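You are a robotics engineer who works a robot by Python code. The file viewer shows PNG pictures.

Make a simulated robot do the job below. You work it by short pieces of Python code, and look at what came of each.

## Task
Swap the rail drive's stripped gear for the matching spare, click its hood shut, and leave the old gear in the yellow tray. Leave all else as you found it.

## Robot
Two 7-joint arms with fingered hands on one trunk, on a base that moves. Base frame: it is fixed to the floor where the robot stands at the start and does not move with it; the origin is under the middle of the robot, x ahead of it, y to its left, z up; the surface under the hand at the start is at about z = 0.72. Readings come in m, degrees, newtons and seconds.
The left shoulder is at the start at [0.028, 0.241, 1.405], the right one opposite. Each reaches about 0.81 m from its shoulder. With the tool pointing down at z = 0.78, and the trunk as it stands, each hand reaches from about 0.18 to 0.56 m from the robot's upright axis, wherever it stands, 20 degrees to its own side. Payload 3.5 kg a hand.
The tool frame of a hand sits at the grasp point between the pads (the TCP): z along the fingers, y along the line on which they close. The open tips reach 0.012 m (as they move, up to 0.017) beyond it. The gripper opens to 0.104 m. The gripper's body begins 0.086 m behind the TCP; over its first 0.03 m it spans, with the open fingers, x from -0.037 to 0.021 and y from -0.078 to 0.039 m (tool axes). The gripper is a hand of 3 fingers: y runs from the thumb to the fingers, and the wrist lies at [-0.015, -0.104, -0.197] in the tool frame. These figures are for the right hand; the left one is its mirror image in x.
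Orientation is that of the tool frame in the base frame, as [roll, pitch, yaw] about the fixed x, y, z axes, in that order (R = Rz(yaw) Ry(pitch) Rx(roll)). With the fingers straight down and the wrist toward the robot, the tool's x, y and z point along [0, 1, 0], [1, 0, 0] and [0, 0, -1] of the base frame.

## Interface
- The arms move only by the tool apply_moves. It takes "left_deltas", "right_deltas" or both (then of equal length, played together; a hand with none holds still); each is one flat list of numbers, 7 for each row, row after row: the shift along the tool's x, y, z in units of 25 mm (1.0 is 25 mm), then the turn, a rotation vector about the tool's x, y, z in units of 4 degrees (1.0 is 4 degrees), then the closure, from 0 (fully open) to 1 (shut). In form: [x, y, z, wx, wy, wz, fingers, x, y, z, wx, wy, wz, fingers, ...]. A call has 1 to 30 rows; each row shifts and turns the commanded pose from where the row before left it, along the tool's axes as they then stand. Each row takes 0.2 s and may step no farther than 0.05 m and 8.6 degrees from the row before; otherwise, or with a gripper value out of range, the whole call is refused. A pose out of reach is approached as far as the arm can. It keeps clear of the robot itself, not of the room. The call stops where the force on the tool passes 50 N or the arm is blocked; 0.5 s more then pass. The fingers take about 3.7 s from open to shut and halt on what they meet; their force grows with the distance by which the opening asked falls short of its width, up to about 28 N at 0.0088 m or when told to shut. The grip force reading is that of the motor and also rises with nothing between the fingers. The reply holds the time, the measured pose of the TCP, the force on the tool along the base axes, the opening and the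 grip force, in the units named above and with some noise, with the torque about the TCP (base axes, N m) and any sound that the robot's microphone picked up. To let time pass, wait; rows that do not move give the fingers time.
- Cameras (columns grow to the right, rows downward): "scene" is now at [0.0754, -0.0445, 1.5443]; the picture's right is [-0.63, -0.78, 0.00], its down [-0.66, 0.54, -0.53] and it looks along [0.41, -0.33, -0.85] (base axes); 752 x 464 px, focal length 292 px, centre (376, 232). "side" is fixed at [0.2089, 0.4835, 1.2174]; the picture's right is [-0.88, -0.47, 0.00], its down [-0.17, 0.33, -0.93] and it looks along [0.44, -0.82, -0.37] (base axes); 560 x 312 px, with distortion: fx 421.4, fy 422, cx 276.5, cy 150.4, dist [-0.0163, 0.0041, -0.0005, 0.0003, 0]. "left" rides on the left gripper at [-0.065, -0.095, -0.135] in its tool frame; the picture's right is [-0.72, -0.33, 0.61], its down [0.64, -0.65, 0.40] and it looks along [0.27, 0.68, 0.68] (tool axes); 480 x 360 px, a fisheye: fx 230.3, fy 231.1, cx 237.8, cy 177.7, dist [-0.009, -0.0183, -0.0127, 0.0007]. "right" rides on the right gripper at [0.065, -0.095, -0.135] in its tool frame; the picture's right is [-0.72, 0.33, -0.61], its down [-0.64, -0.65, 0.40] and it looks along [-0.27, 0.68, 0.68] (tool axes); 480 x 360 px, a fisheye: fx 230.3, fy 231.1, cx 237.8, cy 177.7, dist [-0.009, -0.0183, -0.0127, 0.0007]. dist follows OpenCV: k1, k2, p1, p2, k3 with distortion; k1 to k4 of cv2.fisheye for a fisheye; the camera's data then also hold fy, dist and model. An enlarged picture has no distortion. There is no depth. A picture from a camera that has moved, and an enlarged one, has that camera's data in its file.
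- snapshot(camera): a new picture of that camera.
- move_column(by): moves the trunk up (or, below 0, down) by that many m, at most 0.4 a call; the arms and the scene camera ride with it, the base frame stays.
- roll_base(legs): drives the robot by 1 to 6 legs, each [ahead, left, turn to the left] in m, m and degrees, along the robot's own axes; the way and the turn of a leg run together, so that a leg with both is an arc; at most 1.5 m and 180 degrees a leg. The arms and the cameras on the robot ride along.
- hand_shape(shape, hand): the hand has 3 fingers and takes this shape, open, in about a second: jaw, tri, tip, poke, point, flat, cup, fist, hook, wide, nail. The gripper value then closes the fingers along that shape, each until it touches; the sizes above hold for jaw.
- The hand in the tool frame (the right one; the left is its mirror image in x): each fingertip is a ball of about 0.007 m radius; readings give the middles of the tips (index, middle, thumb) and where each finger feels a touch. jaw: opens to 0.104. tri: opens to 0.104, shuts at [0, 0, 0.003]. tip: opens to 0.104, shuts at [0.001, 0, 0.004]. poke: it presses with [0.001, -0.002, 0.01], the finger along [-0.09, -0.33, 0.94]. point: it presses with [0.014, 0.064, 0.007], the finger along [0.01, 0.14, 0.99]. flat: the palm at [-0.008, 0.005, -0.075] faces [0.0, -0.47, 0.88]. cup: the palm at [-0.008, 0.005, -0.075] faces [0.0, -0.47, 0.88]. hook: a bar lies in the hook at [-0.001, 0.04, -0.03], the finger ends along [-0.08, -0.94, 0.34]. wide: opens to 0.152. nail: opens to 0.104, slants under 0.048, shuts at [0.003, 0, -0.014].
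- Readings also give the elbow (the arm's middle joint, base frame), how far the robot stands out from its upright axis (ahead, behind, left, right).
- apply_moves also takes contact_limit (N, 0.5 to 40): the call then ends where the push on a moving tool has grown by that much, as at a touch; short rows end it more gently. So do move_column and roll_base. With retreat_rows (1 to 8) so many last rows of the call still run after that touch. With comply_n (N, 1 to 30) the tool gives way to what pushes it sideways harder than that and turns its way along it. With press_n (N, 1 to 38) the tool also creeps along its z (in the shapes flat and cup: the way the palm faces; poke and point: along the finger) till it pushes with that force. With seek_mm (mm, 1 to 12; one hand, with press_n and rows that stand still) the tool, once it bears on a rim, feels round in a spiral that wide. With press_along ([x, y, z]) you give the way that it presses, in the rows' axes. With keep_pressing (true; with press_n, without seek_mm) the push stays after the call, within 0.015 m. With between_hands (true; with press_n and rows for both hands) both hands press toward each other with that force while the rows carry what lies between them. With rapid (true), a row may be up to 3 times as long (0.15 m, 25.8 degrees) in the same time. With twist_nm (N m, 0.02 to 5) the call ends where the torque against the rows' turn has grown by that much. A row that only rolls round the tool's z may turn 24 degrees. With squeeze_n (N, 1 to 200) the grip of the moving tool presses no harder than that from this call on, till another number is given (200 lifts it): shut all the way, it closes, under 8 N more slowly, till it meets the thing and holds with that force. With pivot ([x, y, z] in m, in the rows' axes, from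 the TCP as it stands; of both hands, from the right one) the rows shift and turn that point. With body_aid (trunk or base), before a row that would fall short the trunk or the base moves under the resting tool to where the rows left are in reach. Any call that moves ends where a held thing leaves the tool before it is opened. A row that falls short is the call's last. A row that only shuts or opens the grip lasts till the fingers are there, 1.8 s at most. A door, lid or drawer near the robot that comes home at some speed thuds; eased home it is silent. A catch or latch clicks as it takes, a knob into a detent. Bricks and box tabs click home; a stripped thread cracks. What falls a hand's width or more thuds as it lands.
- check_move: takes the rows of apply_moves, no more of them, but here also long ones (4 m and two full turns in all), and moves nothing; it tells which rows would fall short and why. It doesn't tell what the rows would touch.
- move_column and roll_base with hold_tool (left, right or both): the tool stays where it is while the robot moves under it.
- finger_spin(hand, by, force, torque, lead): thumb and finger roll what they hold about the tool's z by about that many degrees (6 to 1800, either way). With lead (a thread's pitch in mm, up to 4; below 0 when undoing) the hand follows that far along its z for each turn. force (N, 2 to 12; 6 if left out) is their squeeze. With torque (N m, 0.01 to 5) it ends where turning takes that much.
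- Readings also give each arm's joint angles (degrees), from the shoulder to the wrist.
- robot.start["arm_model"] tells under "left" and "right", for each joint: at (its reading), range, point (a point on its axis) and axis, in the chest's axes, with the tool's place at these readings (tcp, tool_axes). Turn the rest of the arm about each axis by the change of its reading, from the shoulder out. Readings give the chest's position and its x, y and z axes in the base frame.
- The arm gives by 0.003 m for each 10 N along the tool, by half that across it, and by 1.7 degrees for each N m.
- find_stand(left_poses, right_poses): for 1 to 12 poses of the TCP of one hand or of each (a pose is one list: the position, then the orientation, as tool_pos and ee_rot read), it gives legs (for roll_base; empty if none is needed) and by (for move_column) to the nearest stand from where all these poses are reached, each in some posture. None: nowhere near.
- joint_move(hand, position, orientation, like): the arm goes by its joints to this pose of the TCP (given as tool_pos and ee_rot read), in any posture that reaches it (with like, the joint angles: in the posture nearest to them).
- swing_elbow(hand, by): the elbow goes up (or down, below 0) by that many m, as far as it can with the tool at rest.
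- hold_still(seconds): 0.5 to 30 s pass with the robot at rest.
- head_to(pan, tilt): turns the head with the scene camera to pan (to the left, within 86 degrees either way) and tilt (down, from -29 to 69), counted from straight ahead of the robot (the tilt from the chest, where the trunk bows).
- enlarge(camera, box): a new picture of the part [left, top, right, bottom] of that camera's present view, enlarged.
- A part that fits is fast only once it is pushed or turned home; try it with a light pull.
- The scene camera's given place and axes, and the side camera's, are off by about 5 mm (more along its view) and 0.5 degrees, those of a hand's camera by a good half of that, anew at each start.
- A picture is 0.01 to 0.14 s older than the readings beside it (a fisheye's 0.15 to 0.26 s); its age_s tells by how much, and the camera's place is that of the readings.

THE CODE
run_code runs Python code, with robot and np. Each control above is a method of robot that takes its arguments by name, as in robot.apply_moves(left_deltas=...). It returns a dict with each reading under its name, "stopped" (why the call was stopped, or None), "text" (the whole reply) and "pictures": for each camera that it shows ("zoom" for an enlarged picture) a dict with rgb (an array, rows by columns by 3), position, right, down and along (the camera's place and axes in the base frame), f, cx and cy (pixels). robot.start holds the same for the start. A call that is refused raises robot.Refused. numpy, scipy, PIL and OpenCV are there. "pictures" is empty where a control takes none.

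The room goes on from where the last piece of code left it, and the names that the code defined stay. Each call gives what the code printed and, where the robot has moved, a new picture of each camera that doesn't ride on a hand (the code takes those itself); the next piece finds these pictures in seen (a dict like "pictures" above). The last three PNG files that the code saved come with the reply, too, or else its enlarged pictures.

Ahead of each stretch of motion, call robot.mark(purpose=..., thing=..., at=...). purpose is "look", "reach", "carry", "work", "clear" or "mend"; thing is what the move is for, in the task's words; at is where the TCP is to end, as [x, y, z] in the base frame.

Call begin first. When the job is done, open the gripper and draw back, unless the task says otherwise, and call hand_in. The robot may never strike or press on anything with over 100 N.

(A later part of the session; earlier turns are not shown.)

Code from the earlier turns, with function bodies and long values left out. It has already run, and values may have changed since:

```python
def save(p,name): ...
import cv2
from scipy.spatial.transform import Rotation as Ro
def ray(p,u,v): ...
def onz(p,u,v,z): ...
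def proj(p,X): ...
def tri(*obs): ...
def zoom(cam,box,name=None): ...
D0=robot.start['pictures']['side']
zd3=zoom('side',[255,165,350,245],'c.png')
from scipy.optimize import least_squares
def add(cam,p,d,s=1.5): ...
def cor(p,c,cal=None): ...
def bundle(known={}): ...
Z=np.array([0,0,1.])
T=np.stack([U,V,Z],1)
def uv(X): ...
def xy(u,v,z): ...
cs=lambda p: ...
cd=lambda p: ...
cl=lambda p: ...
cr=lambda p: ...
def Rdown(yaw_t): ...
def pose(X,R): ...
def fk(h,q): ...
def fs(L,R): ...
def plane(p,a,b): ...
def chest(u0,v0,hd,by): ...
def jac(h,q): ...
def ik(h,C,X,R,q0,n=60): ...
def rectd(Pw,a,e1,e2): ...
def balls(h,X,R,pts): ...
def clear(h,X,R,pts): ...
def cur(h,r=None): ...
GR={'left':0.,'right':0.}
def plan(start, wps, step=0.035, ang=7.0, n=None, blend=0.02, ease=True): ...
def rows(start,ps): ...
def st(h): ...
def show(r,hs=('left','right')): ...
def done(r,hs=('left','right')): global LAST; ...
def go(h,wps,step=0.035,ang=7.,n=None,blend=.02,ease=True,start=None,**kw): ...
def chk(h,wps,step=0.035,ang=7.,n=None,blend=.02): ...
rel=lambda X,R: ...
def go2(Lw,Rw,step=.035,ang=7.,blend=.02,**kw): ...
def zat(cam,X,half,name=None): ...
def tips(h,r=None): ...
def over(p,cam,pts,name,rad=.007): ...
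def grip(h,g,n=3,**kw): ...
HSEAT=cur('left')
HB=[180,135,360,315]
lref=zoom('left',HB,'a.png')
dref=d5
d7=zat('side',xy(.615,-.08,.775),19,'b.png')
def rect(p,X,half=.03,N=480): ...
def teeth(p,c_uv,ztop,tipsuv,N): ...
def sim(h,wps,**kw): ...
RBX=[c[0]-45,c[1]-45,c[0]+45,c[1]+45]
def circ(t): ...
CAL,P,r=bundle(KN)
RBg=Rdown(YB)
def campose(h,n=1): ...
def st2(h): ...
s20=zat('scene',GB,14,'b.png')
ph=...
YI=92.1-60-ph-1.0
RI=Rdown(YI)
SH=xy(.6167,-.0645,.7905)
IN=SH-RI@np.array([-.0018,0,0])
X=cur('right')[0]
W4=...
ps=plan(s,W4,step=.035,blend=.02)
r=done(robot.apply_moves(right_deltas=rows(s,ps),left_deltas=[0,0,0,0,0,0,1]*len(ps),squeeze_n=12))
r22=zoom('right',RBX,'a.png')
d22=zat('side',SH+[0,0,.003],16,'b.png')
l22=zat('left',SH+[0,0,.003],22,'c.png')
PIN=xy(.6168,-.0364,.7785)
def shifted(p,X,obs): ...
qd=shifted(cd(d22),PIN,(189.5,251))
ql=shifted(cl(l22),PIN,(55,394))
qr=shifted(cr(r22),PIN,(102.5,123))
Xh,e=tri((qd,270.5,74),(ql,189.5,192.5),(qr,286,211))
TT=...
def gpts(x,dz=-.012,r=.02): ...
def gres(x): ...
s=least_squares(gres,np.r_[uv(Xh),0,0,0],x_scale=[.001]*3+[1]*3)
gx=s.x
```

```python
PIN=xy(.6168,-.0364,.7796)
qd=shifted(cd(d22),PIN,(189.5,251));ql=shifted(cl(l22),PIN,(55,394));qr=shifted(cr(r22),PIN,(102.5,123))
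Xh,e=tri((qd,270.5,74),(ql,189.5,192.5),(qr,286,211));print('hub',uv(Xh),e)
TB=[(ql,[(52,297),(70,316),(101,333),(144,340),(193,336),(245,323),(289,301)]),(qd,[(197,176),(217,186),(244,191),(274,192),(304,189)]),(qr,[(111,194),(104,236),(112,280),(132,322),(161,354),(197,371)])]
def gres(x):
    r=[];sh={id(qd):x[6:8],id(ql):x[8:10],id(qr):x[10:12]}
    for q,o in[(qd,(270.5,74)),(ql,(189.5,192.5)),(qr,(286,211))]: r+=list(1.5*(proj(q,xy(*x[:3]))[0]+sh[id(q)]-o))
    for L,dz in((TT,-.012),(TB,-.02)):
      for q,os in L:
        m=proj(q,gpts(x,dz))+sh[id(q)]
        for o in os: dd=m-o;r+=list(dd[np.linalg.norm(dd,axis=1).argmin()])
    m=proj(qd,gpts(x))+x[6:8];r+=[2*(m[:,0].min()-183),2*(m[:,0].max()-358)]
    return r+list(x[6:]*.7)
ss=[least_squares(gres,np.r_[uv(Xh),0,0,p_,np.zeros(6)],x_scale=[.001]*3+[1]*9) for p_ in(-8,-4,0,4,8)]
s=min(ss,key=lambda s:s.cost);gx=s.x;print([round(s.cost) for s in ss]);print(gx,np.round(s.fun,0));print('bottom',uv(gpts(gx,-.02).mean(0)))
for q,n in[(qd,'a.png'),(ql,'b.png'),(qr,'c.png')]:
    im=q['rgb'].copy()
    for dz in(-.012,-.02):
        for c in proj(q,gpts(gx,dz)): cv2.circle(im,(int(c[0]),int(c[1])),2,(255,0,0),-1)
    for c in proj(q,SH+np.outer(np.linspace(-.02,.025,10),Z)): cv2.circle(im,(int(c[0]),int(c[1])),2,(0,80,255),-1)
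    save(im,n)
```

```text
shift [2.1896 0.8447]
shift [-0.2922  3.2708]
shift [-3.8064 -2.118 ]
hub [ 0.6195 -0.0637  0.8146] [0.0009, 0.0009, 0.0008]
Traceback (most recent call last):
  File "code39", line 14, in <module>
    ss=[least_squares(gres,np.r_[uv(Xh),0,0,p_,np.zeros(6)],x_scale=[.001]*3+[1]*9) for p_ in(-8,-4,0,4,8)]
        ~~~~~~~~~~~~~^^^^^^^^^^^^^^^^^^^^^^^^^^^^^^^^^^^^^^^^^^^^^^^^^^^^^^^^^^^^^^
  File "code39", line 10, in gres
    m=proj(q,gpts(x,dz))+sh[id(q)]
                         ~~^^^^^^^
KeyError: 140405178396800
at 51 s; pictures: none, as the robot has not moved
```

```python
TT=[(ql,TT[0][1]),(qd,TT[1][1]),(qr,TT[2][1])]
ss=[least_squares(gres,np.r_[uv(Xh),0,0,p_,np.zeros(6)],x_scale=[.001]*3+[1]*9) for p_ in(-8,-4,0,4,8)]
s=min(ss,key=lambda s:s.cost);gx=s.x;print([round(s.cost) for s in ss]);print(gx,np.round(s.fun,0));print('bottom',uv(gpts(gx,-.02).mean(0)))
for q,n in[(qd,'a.png'),(ql,'b.png'),(qr,'c.png')]:
    im=q['rgb'].copy()
    for dz in(-.012,-.02):
        for c in proj(q,gpts(gx,dz)): cv2.circle(im,(int(c[0]),int(c[1])),2,(255,0,0),-1)
    for c in proj(q,SH+np.outer(np.linspace(-.02,.025,10),Z)): cv2.circle(im,(int(c[0]),int(c[1])),2,(0,80,255),-1)
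    save(im,n)
```

```text
[97, 97, 97, 97, 97]
[ 0.6193 -0.0638  0.8151 -1.6176  0.9289 -1.4429 -2.268   4.2646  3.0375 -2.6341  0.7172 -1.796 ] [-1. -2. -1. -1. -3.  3. -1.  3. -1.  3. -0.  2. -0.  2.  1.  2.  2.  0. -2. -0. -1. -0. -1.  0. -0. -0. -0. -1.  0. -1. -1.  1.  6.  3.  0. -3. -0. -1.  0.
 -2. -0. -2.  1. -1. -0. -1.  0. -1. -1. -1.  0. -1.  1.  1.  2.  2.  2.  1.  0. -1.  0. -2. -1. -1. -1. -2.  0. -1.  1.  0. -0.  1. -2.  3.  2. -2.  1. -1.]
bottom [ 0.6189 -0.0643  0.7951]
at 51 s; pictures: a.png, b.png, c.png
```

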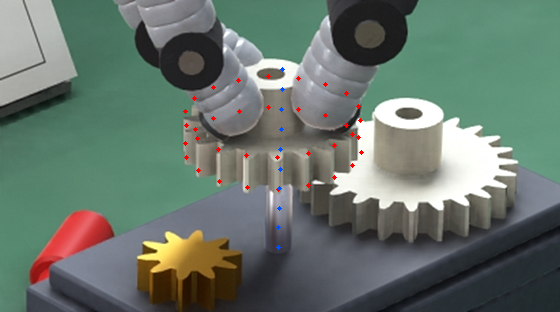

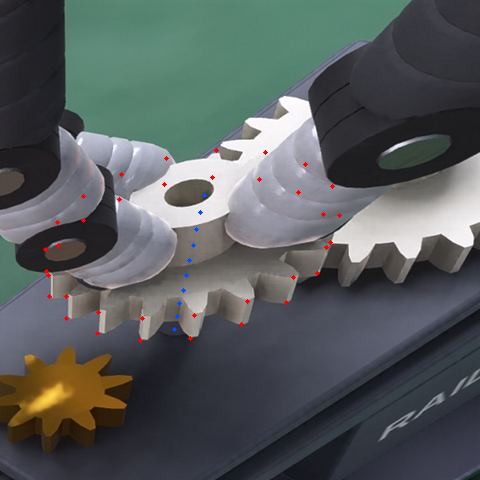

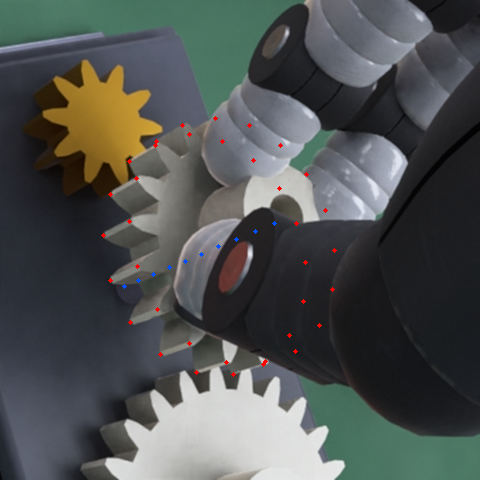

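```python
s=st2('right');dl=xy(-.0021,-.0003,0)
robot.mark(purpose='work',thing='the matching spare gear',at=(s[0]+dl-[0,0,.0245]).tolist())
r=go('right',[(s[0]+dl-[0,0,.004],s[1],1),(s[0]+dl-[0,0,.028],s[1],1)],step=.0022,blend=.001,ease=False,start=s,contact_limit=4.0)
print(r['right_fingertips'],r.get('right_touch'));print(campose('right'))
r23=zoom('right',RBX,'a.png');d23=zat('side',SH+[0,0,.003],16,'b.png');l23=zat('left',SH+[0,0,-.008],22,'c.png')
```

```text
t 54.4 stopped stopped in row 13 (right hand): the force on the tool changed by as much as was asked; the commanded pose now lies on the row's line, as far along as the tool got []
right uv [ 0.613  -0.0641  0.7912] rot [-179.8, -0.1, 110.1] yawT 39.7 Fuv [-0.5  0.3  1.6] Tq [-0.01, 0.0, -0.05] w 0.0074 gf 11.9 
   q [16.2, 6.9, -45.8, 86.8, -8.9, -61.1, 40.3] elbow [ 0.464 -0.409  1.012]
[[0.0054, 0.0086, 0.0025], [-0.0105, 0.0098, 0.0043], [0.0003, -0.0116, 0.0026]] [[0.0039, 0.0065, 0.0027], [-0.0068, 0.0065, 0.0055], [-0.0001, -0.0071, 0.0046]]
[[  0.6133  -0.0641   0.7922 180.2094 359.8987 110.102 ]]
at 54 s; pictures: scene, side, a.png, b.png, c.png
```

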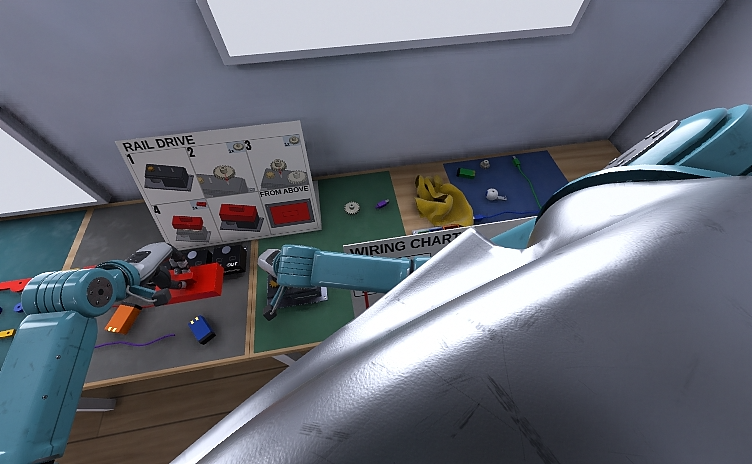

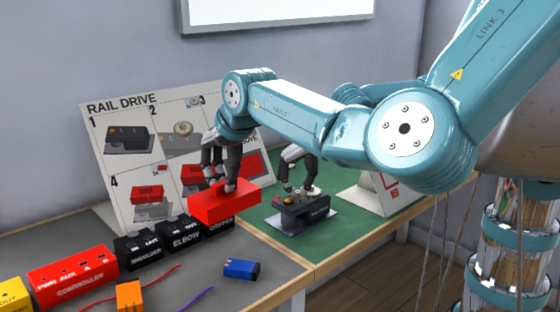

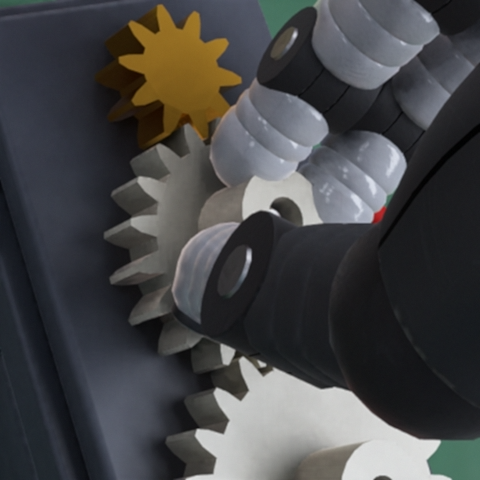

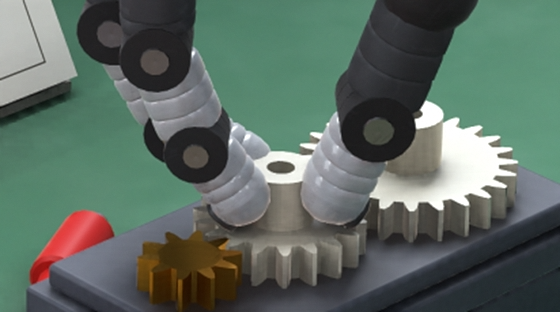

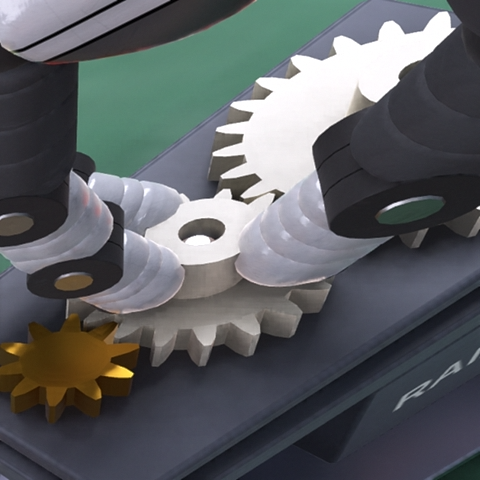

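```python
o,d=ray(cd(d7),238.5,117.5);Xo=o+d*np.linalg.norm(P['old']-o)
print('old hub in this picture',proj(cd(d23),Xo),'px/mm',d23['f']/np.linalg.norm(P['old']-o)/1e3)
zz=zat('side',P['old']-[0,0,.008],9);im=zz['rgb'].copy();c=proj(cd(zz),Xo)[0];cv2.circle(im,(int(round(c[0])),int(round(c[1]))),2,(255,0,0),-1);save(im,'a.png')
l24=zoom('left',HB,'b.png')
```

```text
old hub in this picture [[279.0209 167.6964]] px/mm 4.379630797356673
at 54 s; pictures: a.png, b.png
```

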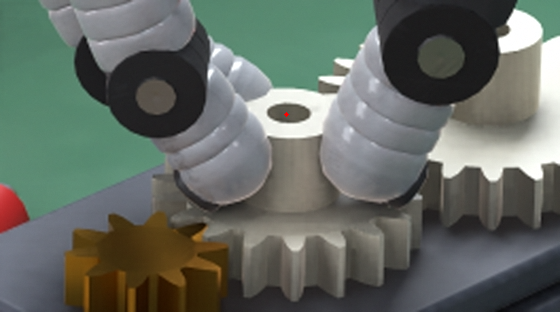

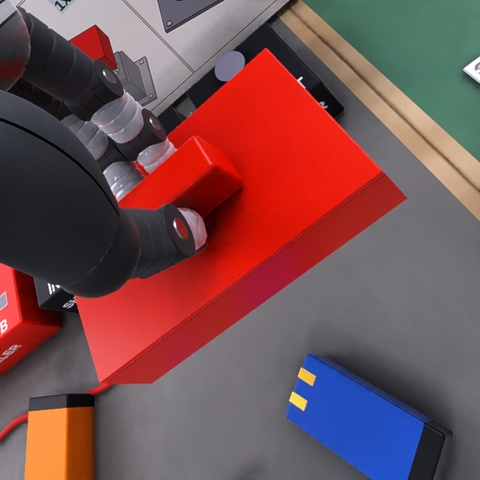

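```python
s=st2('right');s=(s[0],s[1],.74)
PK=xy(.69,-.33,1.0)
W5=[(s[0]+[0,0,.07],RI,.74),(xy(.63,-.08,.96),RI,.6),(xy(.675,-.19,.997),RI,.45),(PK,RI,.3)]
rw=rows(s,plan(s,W5,step=.038,blend=.022))
print(robot.check_move(right_deltas=rw)['text'])
robot.mark(purpose='clear',thing='the matching spare gear',at=PK.tolist())
r=done(robot.apply_moves(right_deltas=[0,0,0,0,0,0,.74]+rw));GR['right']=.3
s25=zat('scene',xy(.615,-.08,.775),19,'a.png');d25=zat('side',xy(.615,-.08,.775),19,'b.png');l25=zoom('left',HB,'c.png')
```

```text
every row is in reach
right fingertips at the last pose, as now bent (base frame): [[0.546, -0.534, 0.997], [0.552, -0.548, 0.996], [0.528, -0.545, 0.997]]
t 59.0 stopped None []
left uv [0.6185 0.1282 0.8696] rot [-180.0, 0.0, 70.3] yawT -0.1 Fuv [-0.   0.7 -1.1] Tq [0.0, -0.01, 0.0] w 0.011 gf 12.4 
   q [32.6, 21.6, -38.4, 84.2, 31.5, -58.7, 3.7] elbow [0.234 0.145 1.064]
right uv [ 0.6906 -0.329   1.0022] rot [179.7, 0.1, 110.1] yawT 39.7 Fuv [-0.7  0.3 -0.1] Tq [0.02, 0.02, 0.0] w 0.0735 gf 0.1 
   q [-6.2, 55.8, -0.5, 137.9, 39.8, -74.3, 29.7] elbow [ 0.502 -0.654  1.13 ]
at 59 s; pictures: scene, side, a.png, b.png, c.png
```

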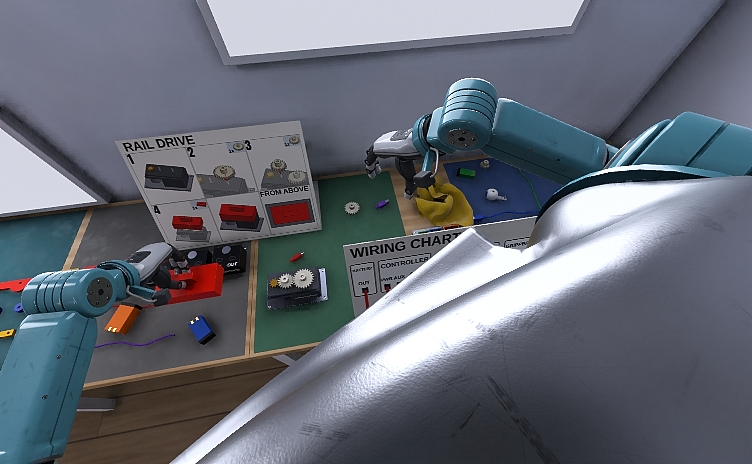

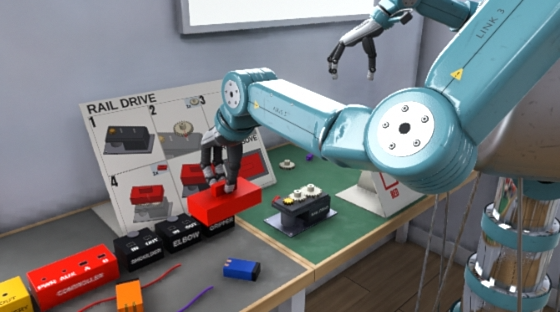

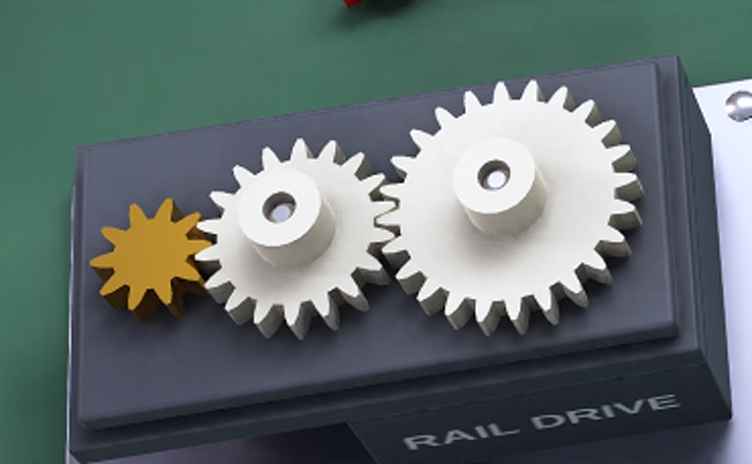

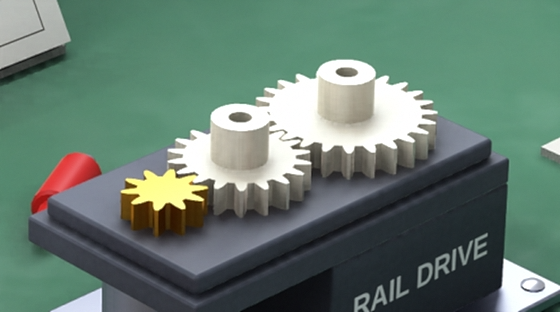

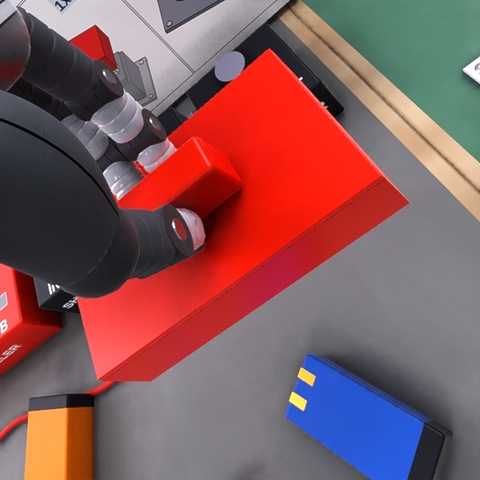

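```python
hc3=np.mean([P[k] for k in('hFL','hFR','hBL','hBR')],0);hu,hv,hh=.0327,.0618,.030
HM=np.array([[hu,-hv,0],[-hu,-hv,0],[-hu,hv,0],[-hu,-hv,-hh],[-hu,hv,-hh]])
qref=cl(lref)
def hfit(px):
    f=lambda x:(proj(qref,(HM@Ro.from_rotvec(np.radians(x[3:])).as_matrix().T+x[:3])@T.T+hc3)-proj(qref,HM@T.T+hc3)-(np.array(px)-REFPX)).ravel()
    s=least_squares(lambda x:np.r_[f(x),x[2]/.002],np.zeros(6),x_scale=[.001]*3+[1]*3);print('hood shift',s.x,s.fun.round(1));return s.x
REFPX=np.array([(266,50),(377,176),(93,379),(404,204),(146,380)],float)
hx=hfit([(269,47),(383,175),(99,381),(409,203),(150,380)])
def seat_for(hx):
    Rd=T@Ro.from_rotvec(np.radians(hx[3:])).as_matrix()@T.T;c=hc3+T@hx[:3]
    return hc3+Rd.T@(HSEAT[0]-c),Rd.T@HSEAT[1]
HS=seat_for(hx);print(uv(HS[0]),pose(*HS)[3:])
assert np.abs(hx[:3]).max()<.004 and np.abs(hx[3:]).max()<3
robot.mark(purpose='carry',thing="the rail drive's hood",at=HS[0].tolist())
r=go('left',[(HS[0]+[0,0,.052],HS[1],1),(HS[0]+[0,0,.026],HS[1],1)],step=.028,blend=.012,start=st2('left'))
print(campose('left'))
l26=zoom('left',HB,'a.png');d26=zoom('side',[255,165,350,245],'b.png');s26=zat('scene',xy(.615,-.08,.785),26,'c.png')
```

```text
hood shift [-0.0011 -0.0014  0.0002 -0.371  -0.959   0.1443] [-0.3  0.8  0.4  0.4 -0.9 -0.3  0.2 -0.9  0.7 -0.   0.1]
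[ 0.6176 -0.0774  0.8125] [-179.03990778159587, -0.36807314823759146, 70.15258728333207]
t 61.5 stopped None []
left uv [ 0.6184 -0.0786  0.8375] rot [-179.0, -0.2, 70.0] yawT -0.4 Fuv [-0.1  0.2 -1. ] Tq [-0.05, -0.01, 0.01] w 0.0111 gf 12.2 
   q [23.8, 1.8, -50.6, 86.1, 3.1, -64.1, 23.1] elbow [0.254 0.031 1.026]
[[  0.619   -0.0782   0.838  180.905  359.7398  70.0005]]
at 62 s; pictures: scene, side, a.png, b.png, c.png
```

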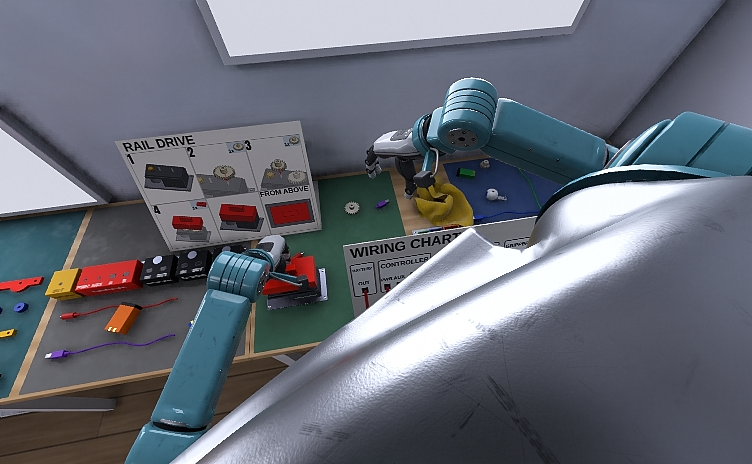

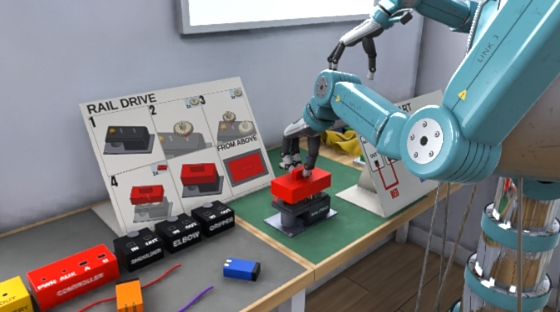

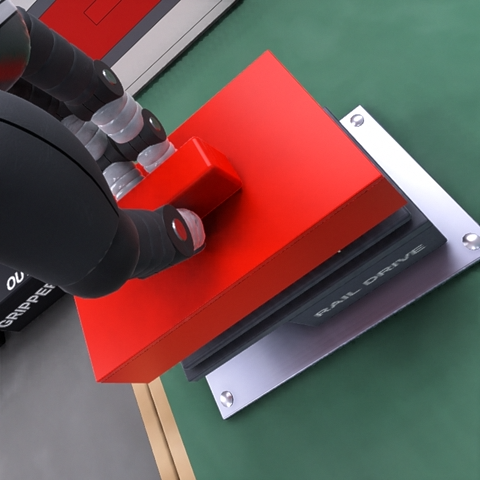

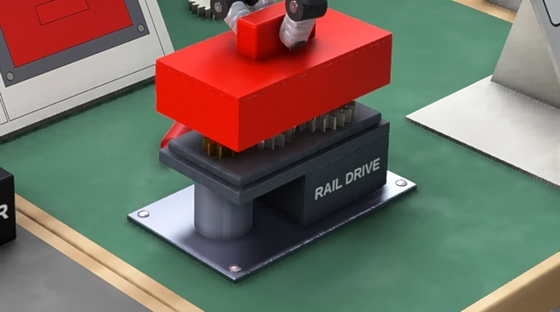

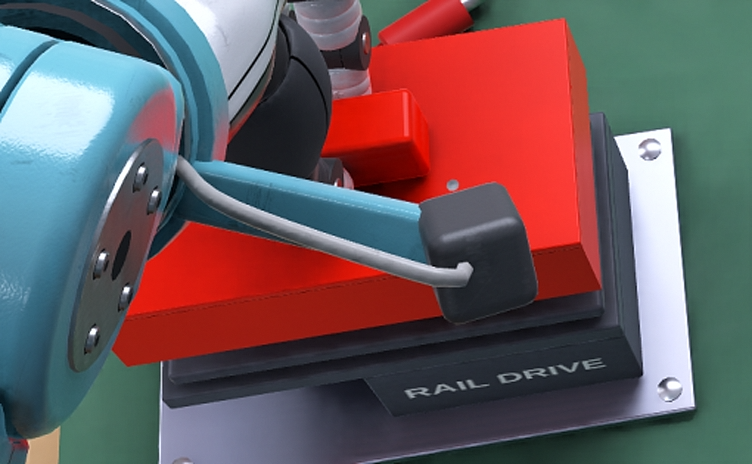

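```python
HD=np.array([[hu,hv,0],[-hu,hv,0],[-hu,-hv,0],[-hu,hv,-hh],[hu,hv,-hh],[-hu,-hv,-hh]])
DREF=np.array([(159,98),(240,140),(392,71),(239,193),(159,152),(390,124)],float)
SC=np.array([P['sBR'],P['sFR'],P['sFL']]);e0=(np.array([(337,104),(454,232),(193,400)])-proj(qref,SC)).mean(0)
def hoff(dpic,dpx,lpic,lpx,lsc):
    qd=cd(dpic);ql=cl(lpic);e1=(np.array(lsc)-proj(ql,SC)).mean(0)
    bd=DREF-proj(cd(dref),HD@T.T+hc3);bl=REFPX-proj(qref,HM@T.T+hc3)+(e1-e0)*1.2
    tf=lambda M,x:(M@Ro.from_rotvec(np.radians(x[3:])).as_matrix().T+x[:3])@T.T+hc3
    s=least_squares(lambda x:np.r_[(proj(qd,tf(HD,x))+bd-dpx).ravel(),(proj(ql,tf(HM,x))+bl-lpx).ravel()],np.zeros(6),x_scale=[.001]*3+[1]*3)
    b=uv(tf(np.array([[0,0,-hh]]),s.x)[0]-hc3)+[0,0,hh]
    print(s.x,s.fun.round(1),e1-e0,'rim offset',b);return s.x,b
ho_,hb=hoff(d26,[(156,59),(239,98),(393,33),(238,152),(156,112),(391,84)],l26,[(268,49),(382,175),(96,382),(407,202),(149,381)],[(358,121),(471,241),(226,399)])
```

```text
[0.0013 0.0009 0.0254 0.1452 0.3259 0.0761] [ 0.1 -2.1 -1.1 -1.5 -1.7 -2.2 -1.  -1.2  0.2  0.  -1.6  0.9  0.3  0.8 -1.   0.6  2.3 -0.1  0.8  0.9  2.3  0.8] [4.2701 1.1816] rim offset [0.0012 0.001  0.0254]
at 62 s; pictures: none, as the robot has not moved
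```

```python
s=st2('left');dl=xy(-.0011,-.0005,0)
robot.mark(purpose='work',thing="the rail drive's hood",at=(s[0]+dl-[0,0,.0254]).tolist())
r=go('left',[(s[0]+dl-[0,0,.006],s[1],1),(s[0]+dl-[0,0,.029],s[1],1)],step=.0026,blend=.001,ease=False,start=s,contact_limit=6.0)
print(r['left_fingertips'],r.get('left_touch'));print(campose('left'))
l27=zoom('left',HB,'a.png');d27=zoom('side',[255,165,350,245],'b.png');d27b=zat('side',xy(.615,-.08,.775),19,'c.png')
```

```text
t 64.8 stopped stopped in row 12 (left hand): the force on the tool changed by as much as was asked; the commanded pose now lies on the row's line, as far along as the tool got []
left uv [ 0.6158 -0.0792  0.8133] rot [-179.1, -0.2, 70.0] yawT -0.4 Fuv [ 2.  -0.6  2.2] Tq [-0.01, -0.04, -0.01] w 0.0118 gf 12.3 
   q [22.7, 1.5, -50.9, 82.1, 2.0, -59.6, 23.4] elbow [0.25  0.024 1.025]
[[-0.0057, 0.0117, 0.004], [0.0111, 0.012, 0.003], [0.0009, -0.0145, 0.0035]] [[-0.0065, 0.0058, 0.0042], [0.0112, 0.0061, 0.0029], [-0.0006, -0.0093, 0.0032]]
[[  0.6162  -0.0788   0.8148 180.7789 359.7643  70.0144]]
at 65 s; pictures: scene, side, a.png, b.png, c.png
```

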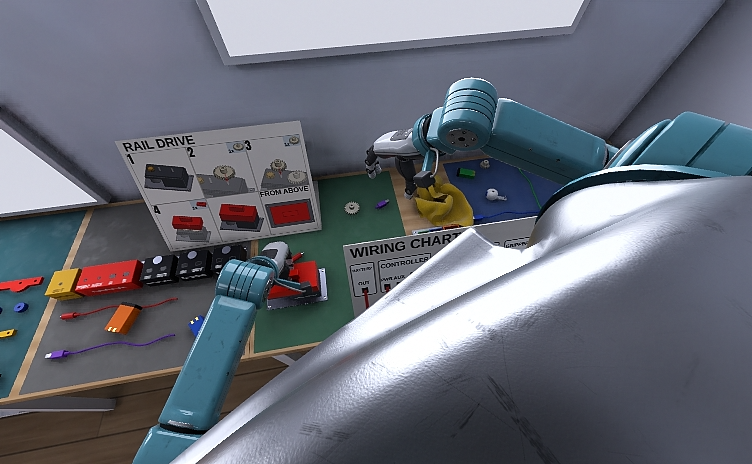

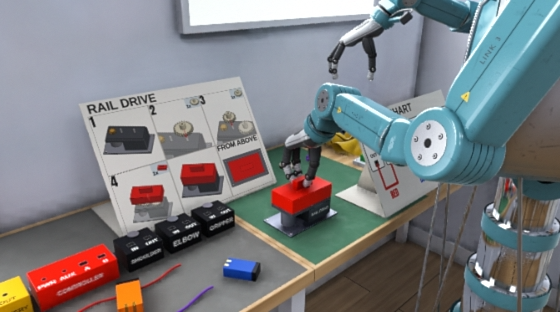

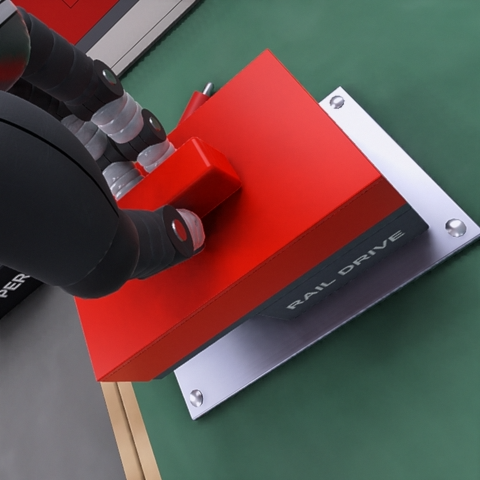

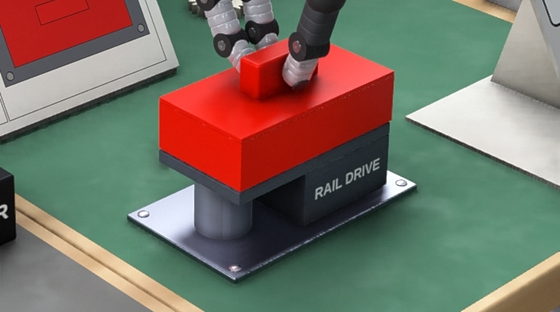

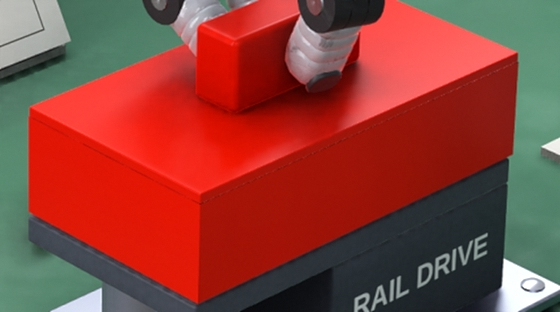

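```python
s=st2('left')
r=go('left',[(s[0]+xy(.0004,0,-.006),s[1],1)],step=.001,ease=False,start=s,contact_limit=18.0,squeeze_n=20)
print(r['left_fingertips'],r.get('left_touch'));print(campose('left'))
l28=zoom('left',HB,'a.png');d28=zoom('side',[255,165,350,245],'b.png');d28b=zat('side',xy(.615,-.08,.775),19,'c.png')
```

```text
t 66.3 stopped None []
left uv [ 0.6166 -0.0792  0.813 ] rot [-179.4, -0.3, 69.9] yawT -0.5 Fuv [-2.3  0.7 11.1] Tq [0.01, 0.02, 0.04] w 0.0111 gf 19.8 
   q [22.9, 1.4, -50.9, 81.4, 2.0, -59.0, 23.4] elbow [0.25  0.028 1.025]
[[-0.0074, 0.0105, 0.0047], [0.01, 0.0109, 0.0024], [0.0009, -0.0145, 0.0035]] [[-0.0072, 0.0057, 0.0035], [0.0099, 0.0058, 0.0027], [-0.0005, -0.0101, 0.0032]]
[[  0.6179  -0.0785   0.8129 180.7748 359.8303  69.9715]]
at 66 s; pictures: scene, side, a.png, b.png, c.png
```

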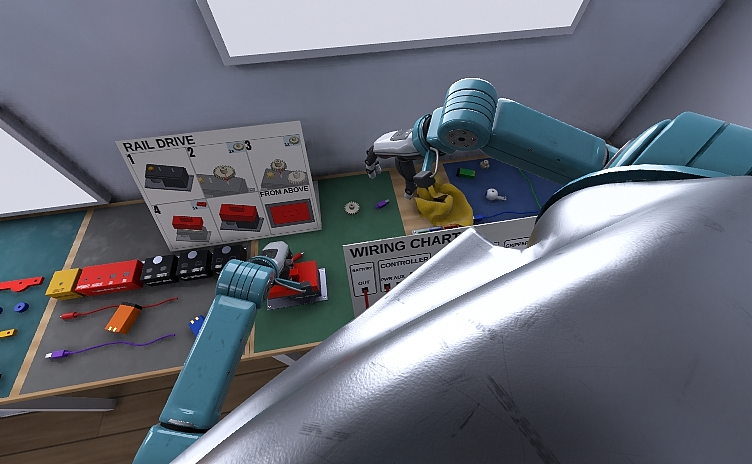

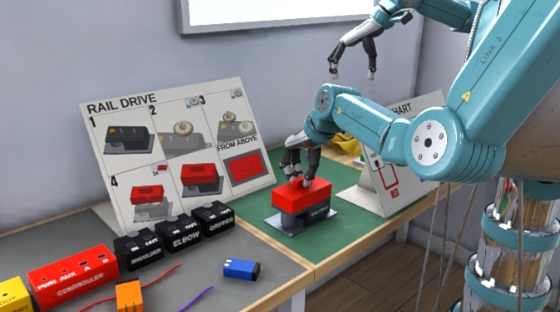

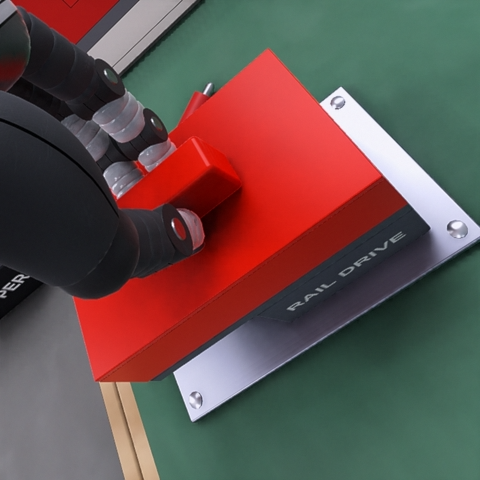

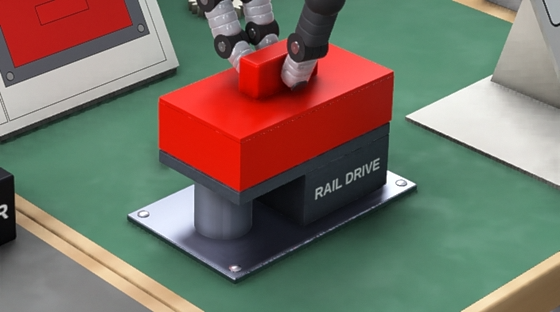

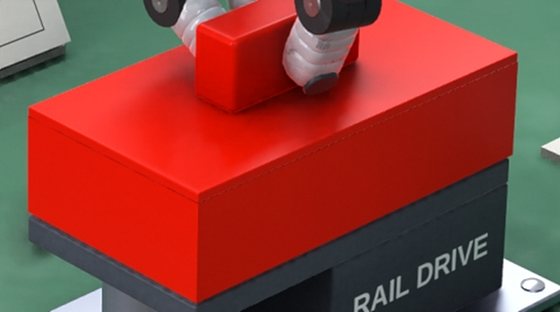

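```python
s=st2('left')
r=go('left',[(s[0]+xy(-.0002,0,-.006),s[1],1)],step=.001,ease=False,start=s,contact_limit=15.0,squeeze_n=24)
print(r['left_fingertips'],r.get('left_touch'));print(campose('left'))
l29=zoom('left',HB,'a.png');d29=zoom('side',[255,165,350,245],'b.png');d29b=zat('side',xy(.615,-.08,.775),19,'c.png')
```

```text
t 68.1 stopped None ['heard: snap']
left uv [ 0.6178 -0.0797  0.8102] rot [-179.6, -0.2, 70.0] yawT -0.4 Fuv [-4.5  2.8 21.7] Tq [0.05, 0.06, 0.07] w 0.011 gf 23.9 
   q [22.7, 1.3, -50.8, 81.0, 1.7, -58.2, 23.5] elbow [0.252 0.025 1.025]
[[-0.0062, 0.0094, 0.0034], [0.0116, 0.0116, 0.0034], [0.0009, -0.0145, 0.0035]] [[-0.0057, 0.0064, 0.0025], [0.0108, 0.0062, 0.0037], [-0.0006, -0.01, 0.003]]
[[  0.6174  -0.0798   0.8108 180.264  359.911   70.0025]]
at 68 s; pictures: scene, side, a.png, b.png, c.png
```

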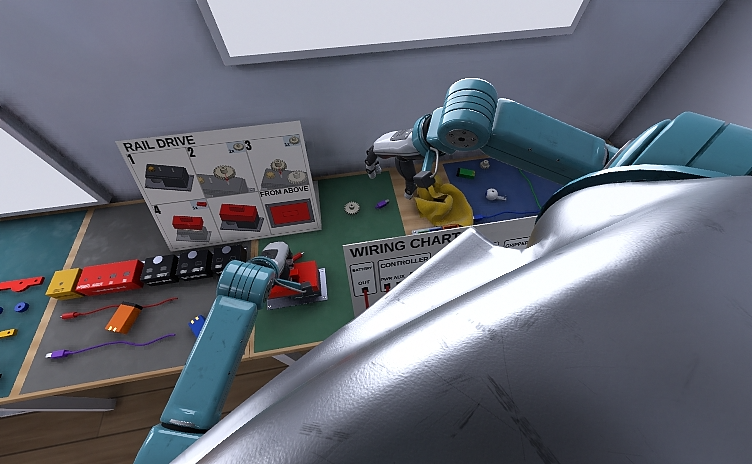

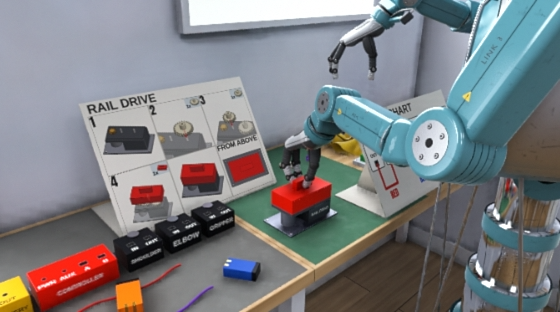

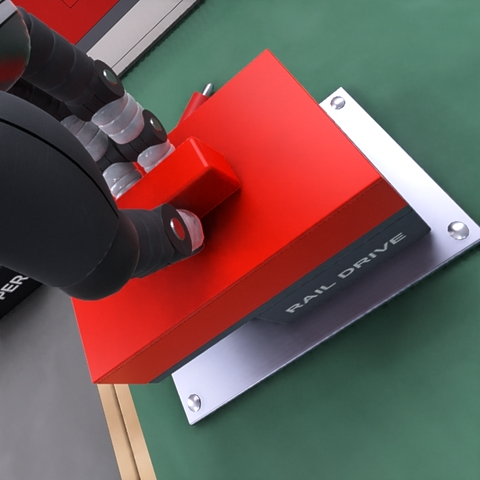

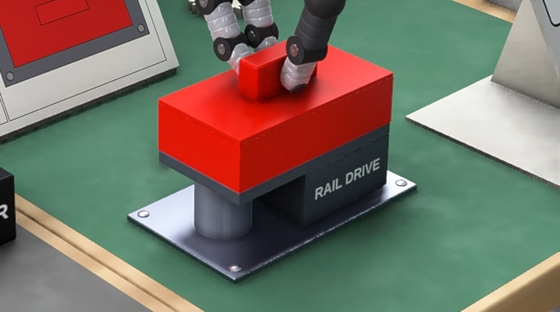

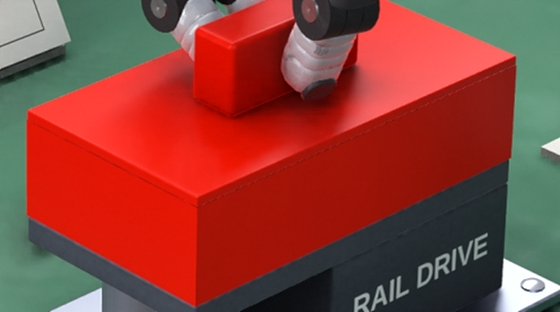

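```python
r=done(robot.apply_moves(left_deltas=[0,0,-.0085/4/.025,0,0,0,1]*4+[0,0,0,0,0,0,1]*2),('left',));Fz=r['left_mean force'][2];print(r['left_mean force'])
k=(21.7-Fz)/8.5;dz=float(np.clip((Fz+3.2)/k,0,3.0));print(k,dz)
if dz>.2:
    r=done(robot.apply_moves(left_deltas=[0,0,-dz/2/25,0,0,0,1]*2+[0,0,0,0,0,0,1]*3),('left',));print(r['left_mean force'])
d30=zoom('side',[255,165,350,245],'a.png');d30b=zat('side',xy(.615,-.08,.775),19,'b.png')
```

```text
t 69.4 stopped None []
left uv [ 0.6172 -0.0777  0.8111] rot [-179.2, -0.2, 70.0] yawT -0.4 Fuv [1.5 0.9 2.8] Tq [0.01, -0.06, 0.07] w 0.0107 gf 24.1 
   q [22.7, 1.4, -50.8, 81.6, 1.8, -59.1, 23.3] elbow [0.252 0.025 1.025]
[1.46, -0.4, 3.95]
2.088235294117647 3.0
t 70.5 stopped None []
left uv [ 0.6167 -0.0776  0.8116] rot [-179.1, -0.3, 70.0] yawT -0.4 Fuv [ 4.1 -0.2 -1.6] Tq [0.01, -0.02, 0.03] w 0.0104 gf 24.1 
   q [22.6, 1.5, -50.8, 81.9, 1.9, -59.4, 23.3] elbow [0.251 0.028 1.027]
[3.28, -1.78, -2.0]
at 71 s; pictures: scene, side, a.png, b.png
```

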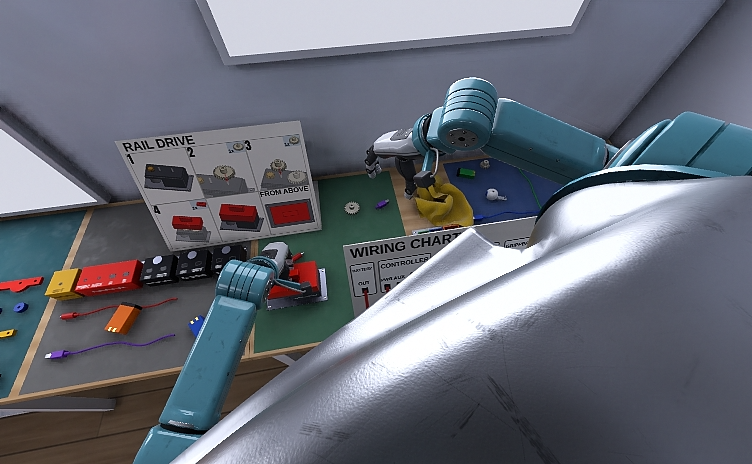

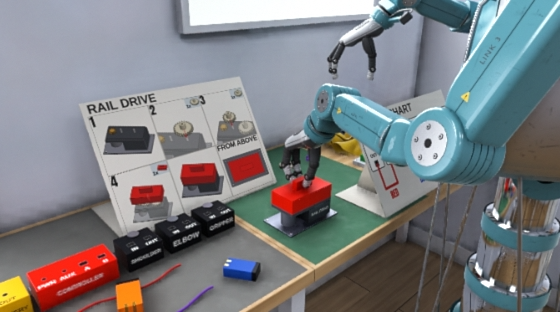

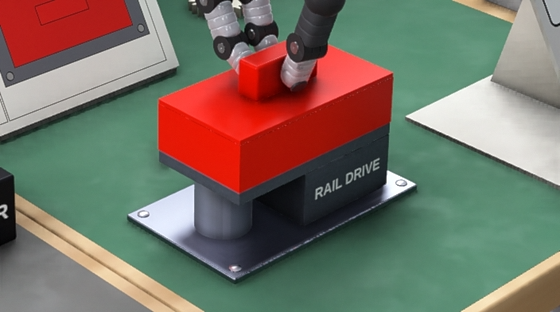

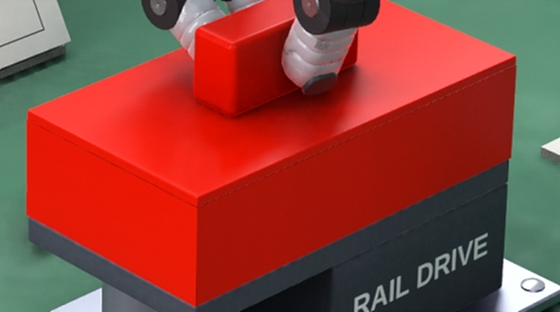

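```python
s=st2('left');s=(s[0],s[1],.65);E=xy(.55,.02,.96)
robot.mark(purpose='clear',thing="the rail drive's hood",at=E.tolist())
rw=rows(s,plan(s,[(s[0]+[0,0,.06],s[1],.45),(E,s[1],0.)],step=.025,blend=.015))
r=done(robot.apply_moves(left_deltas=[0,0,0,0,0,0,.65]+rw,right_deltas=[0,0,0,0,0,0,0]*(1+len(rw)//7)));GR['left']=GR['right']=0
d31=zoom('side',[255,165,350,245]);save(np.vstack([zd3['rgb'],d31['rgb']]),'a.png')
zoom('scene',[250,140,540,330],'b.png')
Dn=robot.snapshot(camera='side')['pictures']['side'];save(np.vstack([D0['rgb'],Dn['rgb']]),'c.png')
```

```text
t 74.8 stopped None []
left uv [0.551  0.0225 0.9602] rot [-179.0, -0.2, 70.0] yawT -0.4 Fuv [ 0.2  0.4 -0.7] Tq [-0.01, 0.04, 0.03] w 0.1008 gf 0.1 
   q [25.9, 21.6, -40.8, 119.0, 21.1, -84.9, 20.8] elbow [0.211 0.125 1.046]
right uv [ 0.6906 -0.3293  1.0021] rot [179.7, 0.3, 110.0] yawT 39.6 Fuv [ 0.  -0.9  0.5] Tq [0.0, 0.01, -0.01] w 0.0986 gf 0.1 
   q [-6.2, 55.8, -0.6, 137.9, 39.8, -74.4, 29.7] elbow [ 0.502 -0.654  1.13 ]
at 75 s; pictures: scene, side, a.png, b.png, c.png
```

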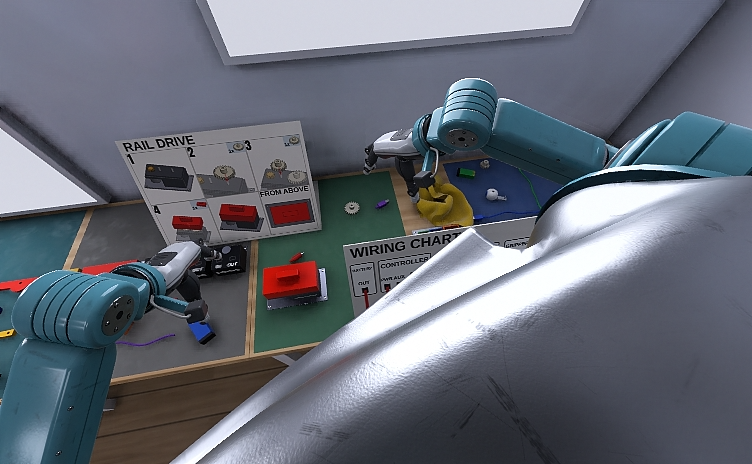

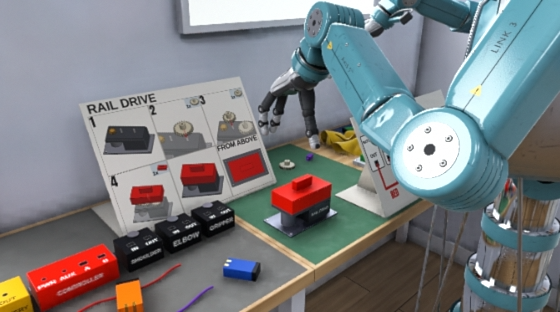

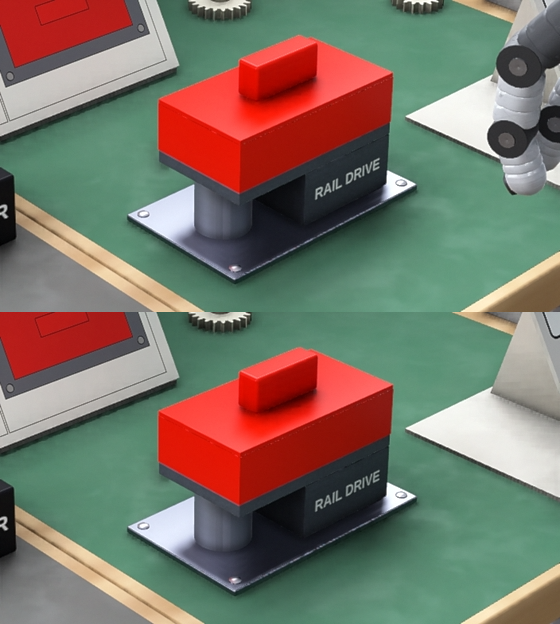

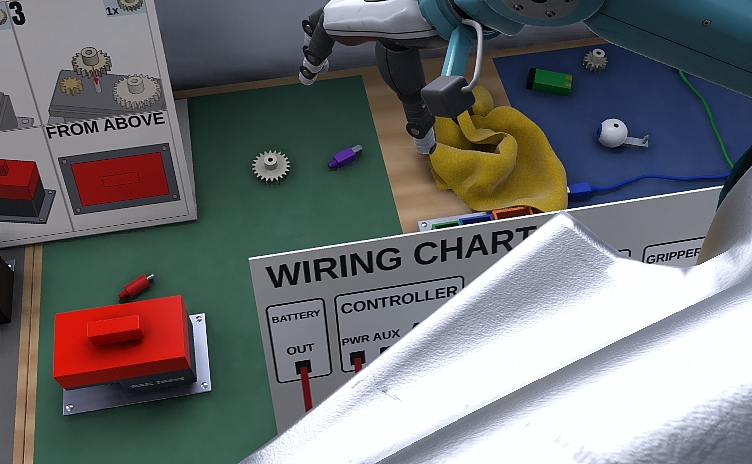

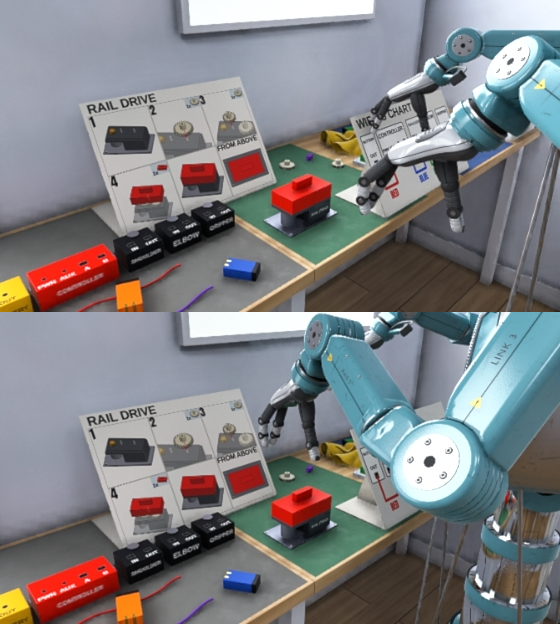

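Request:
hand_in()

```text
Handed in.
```

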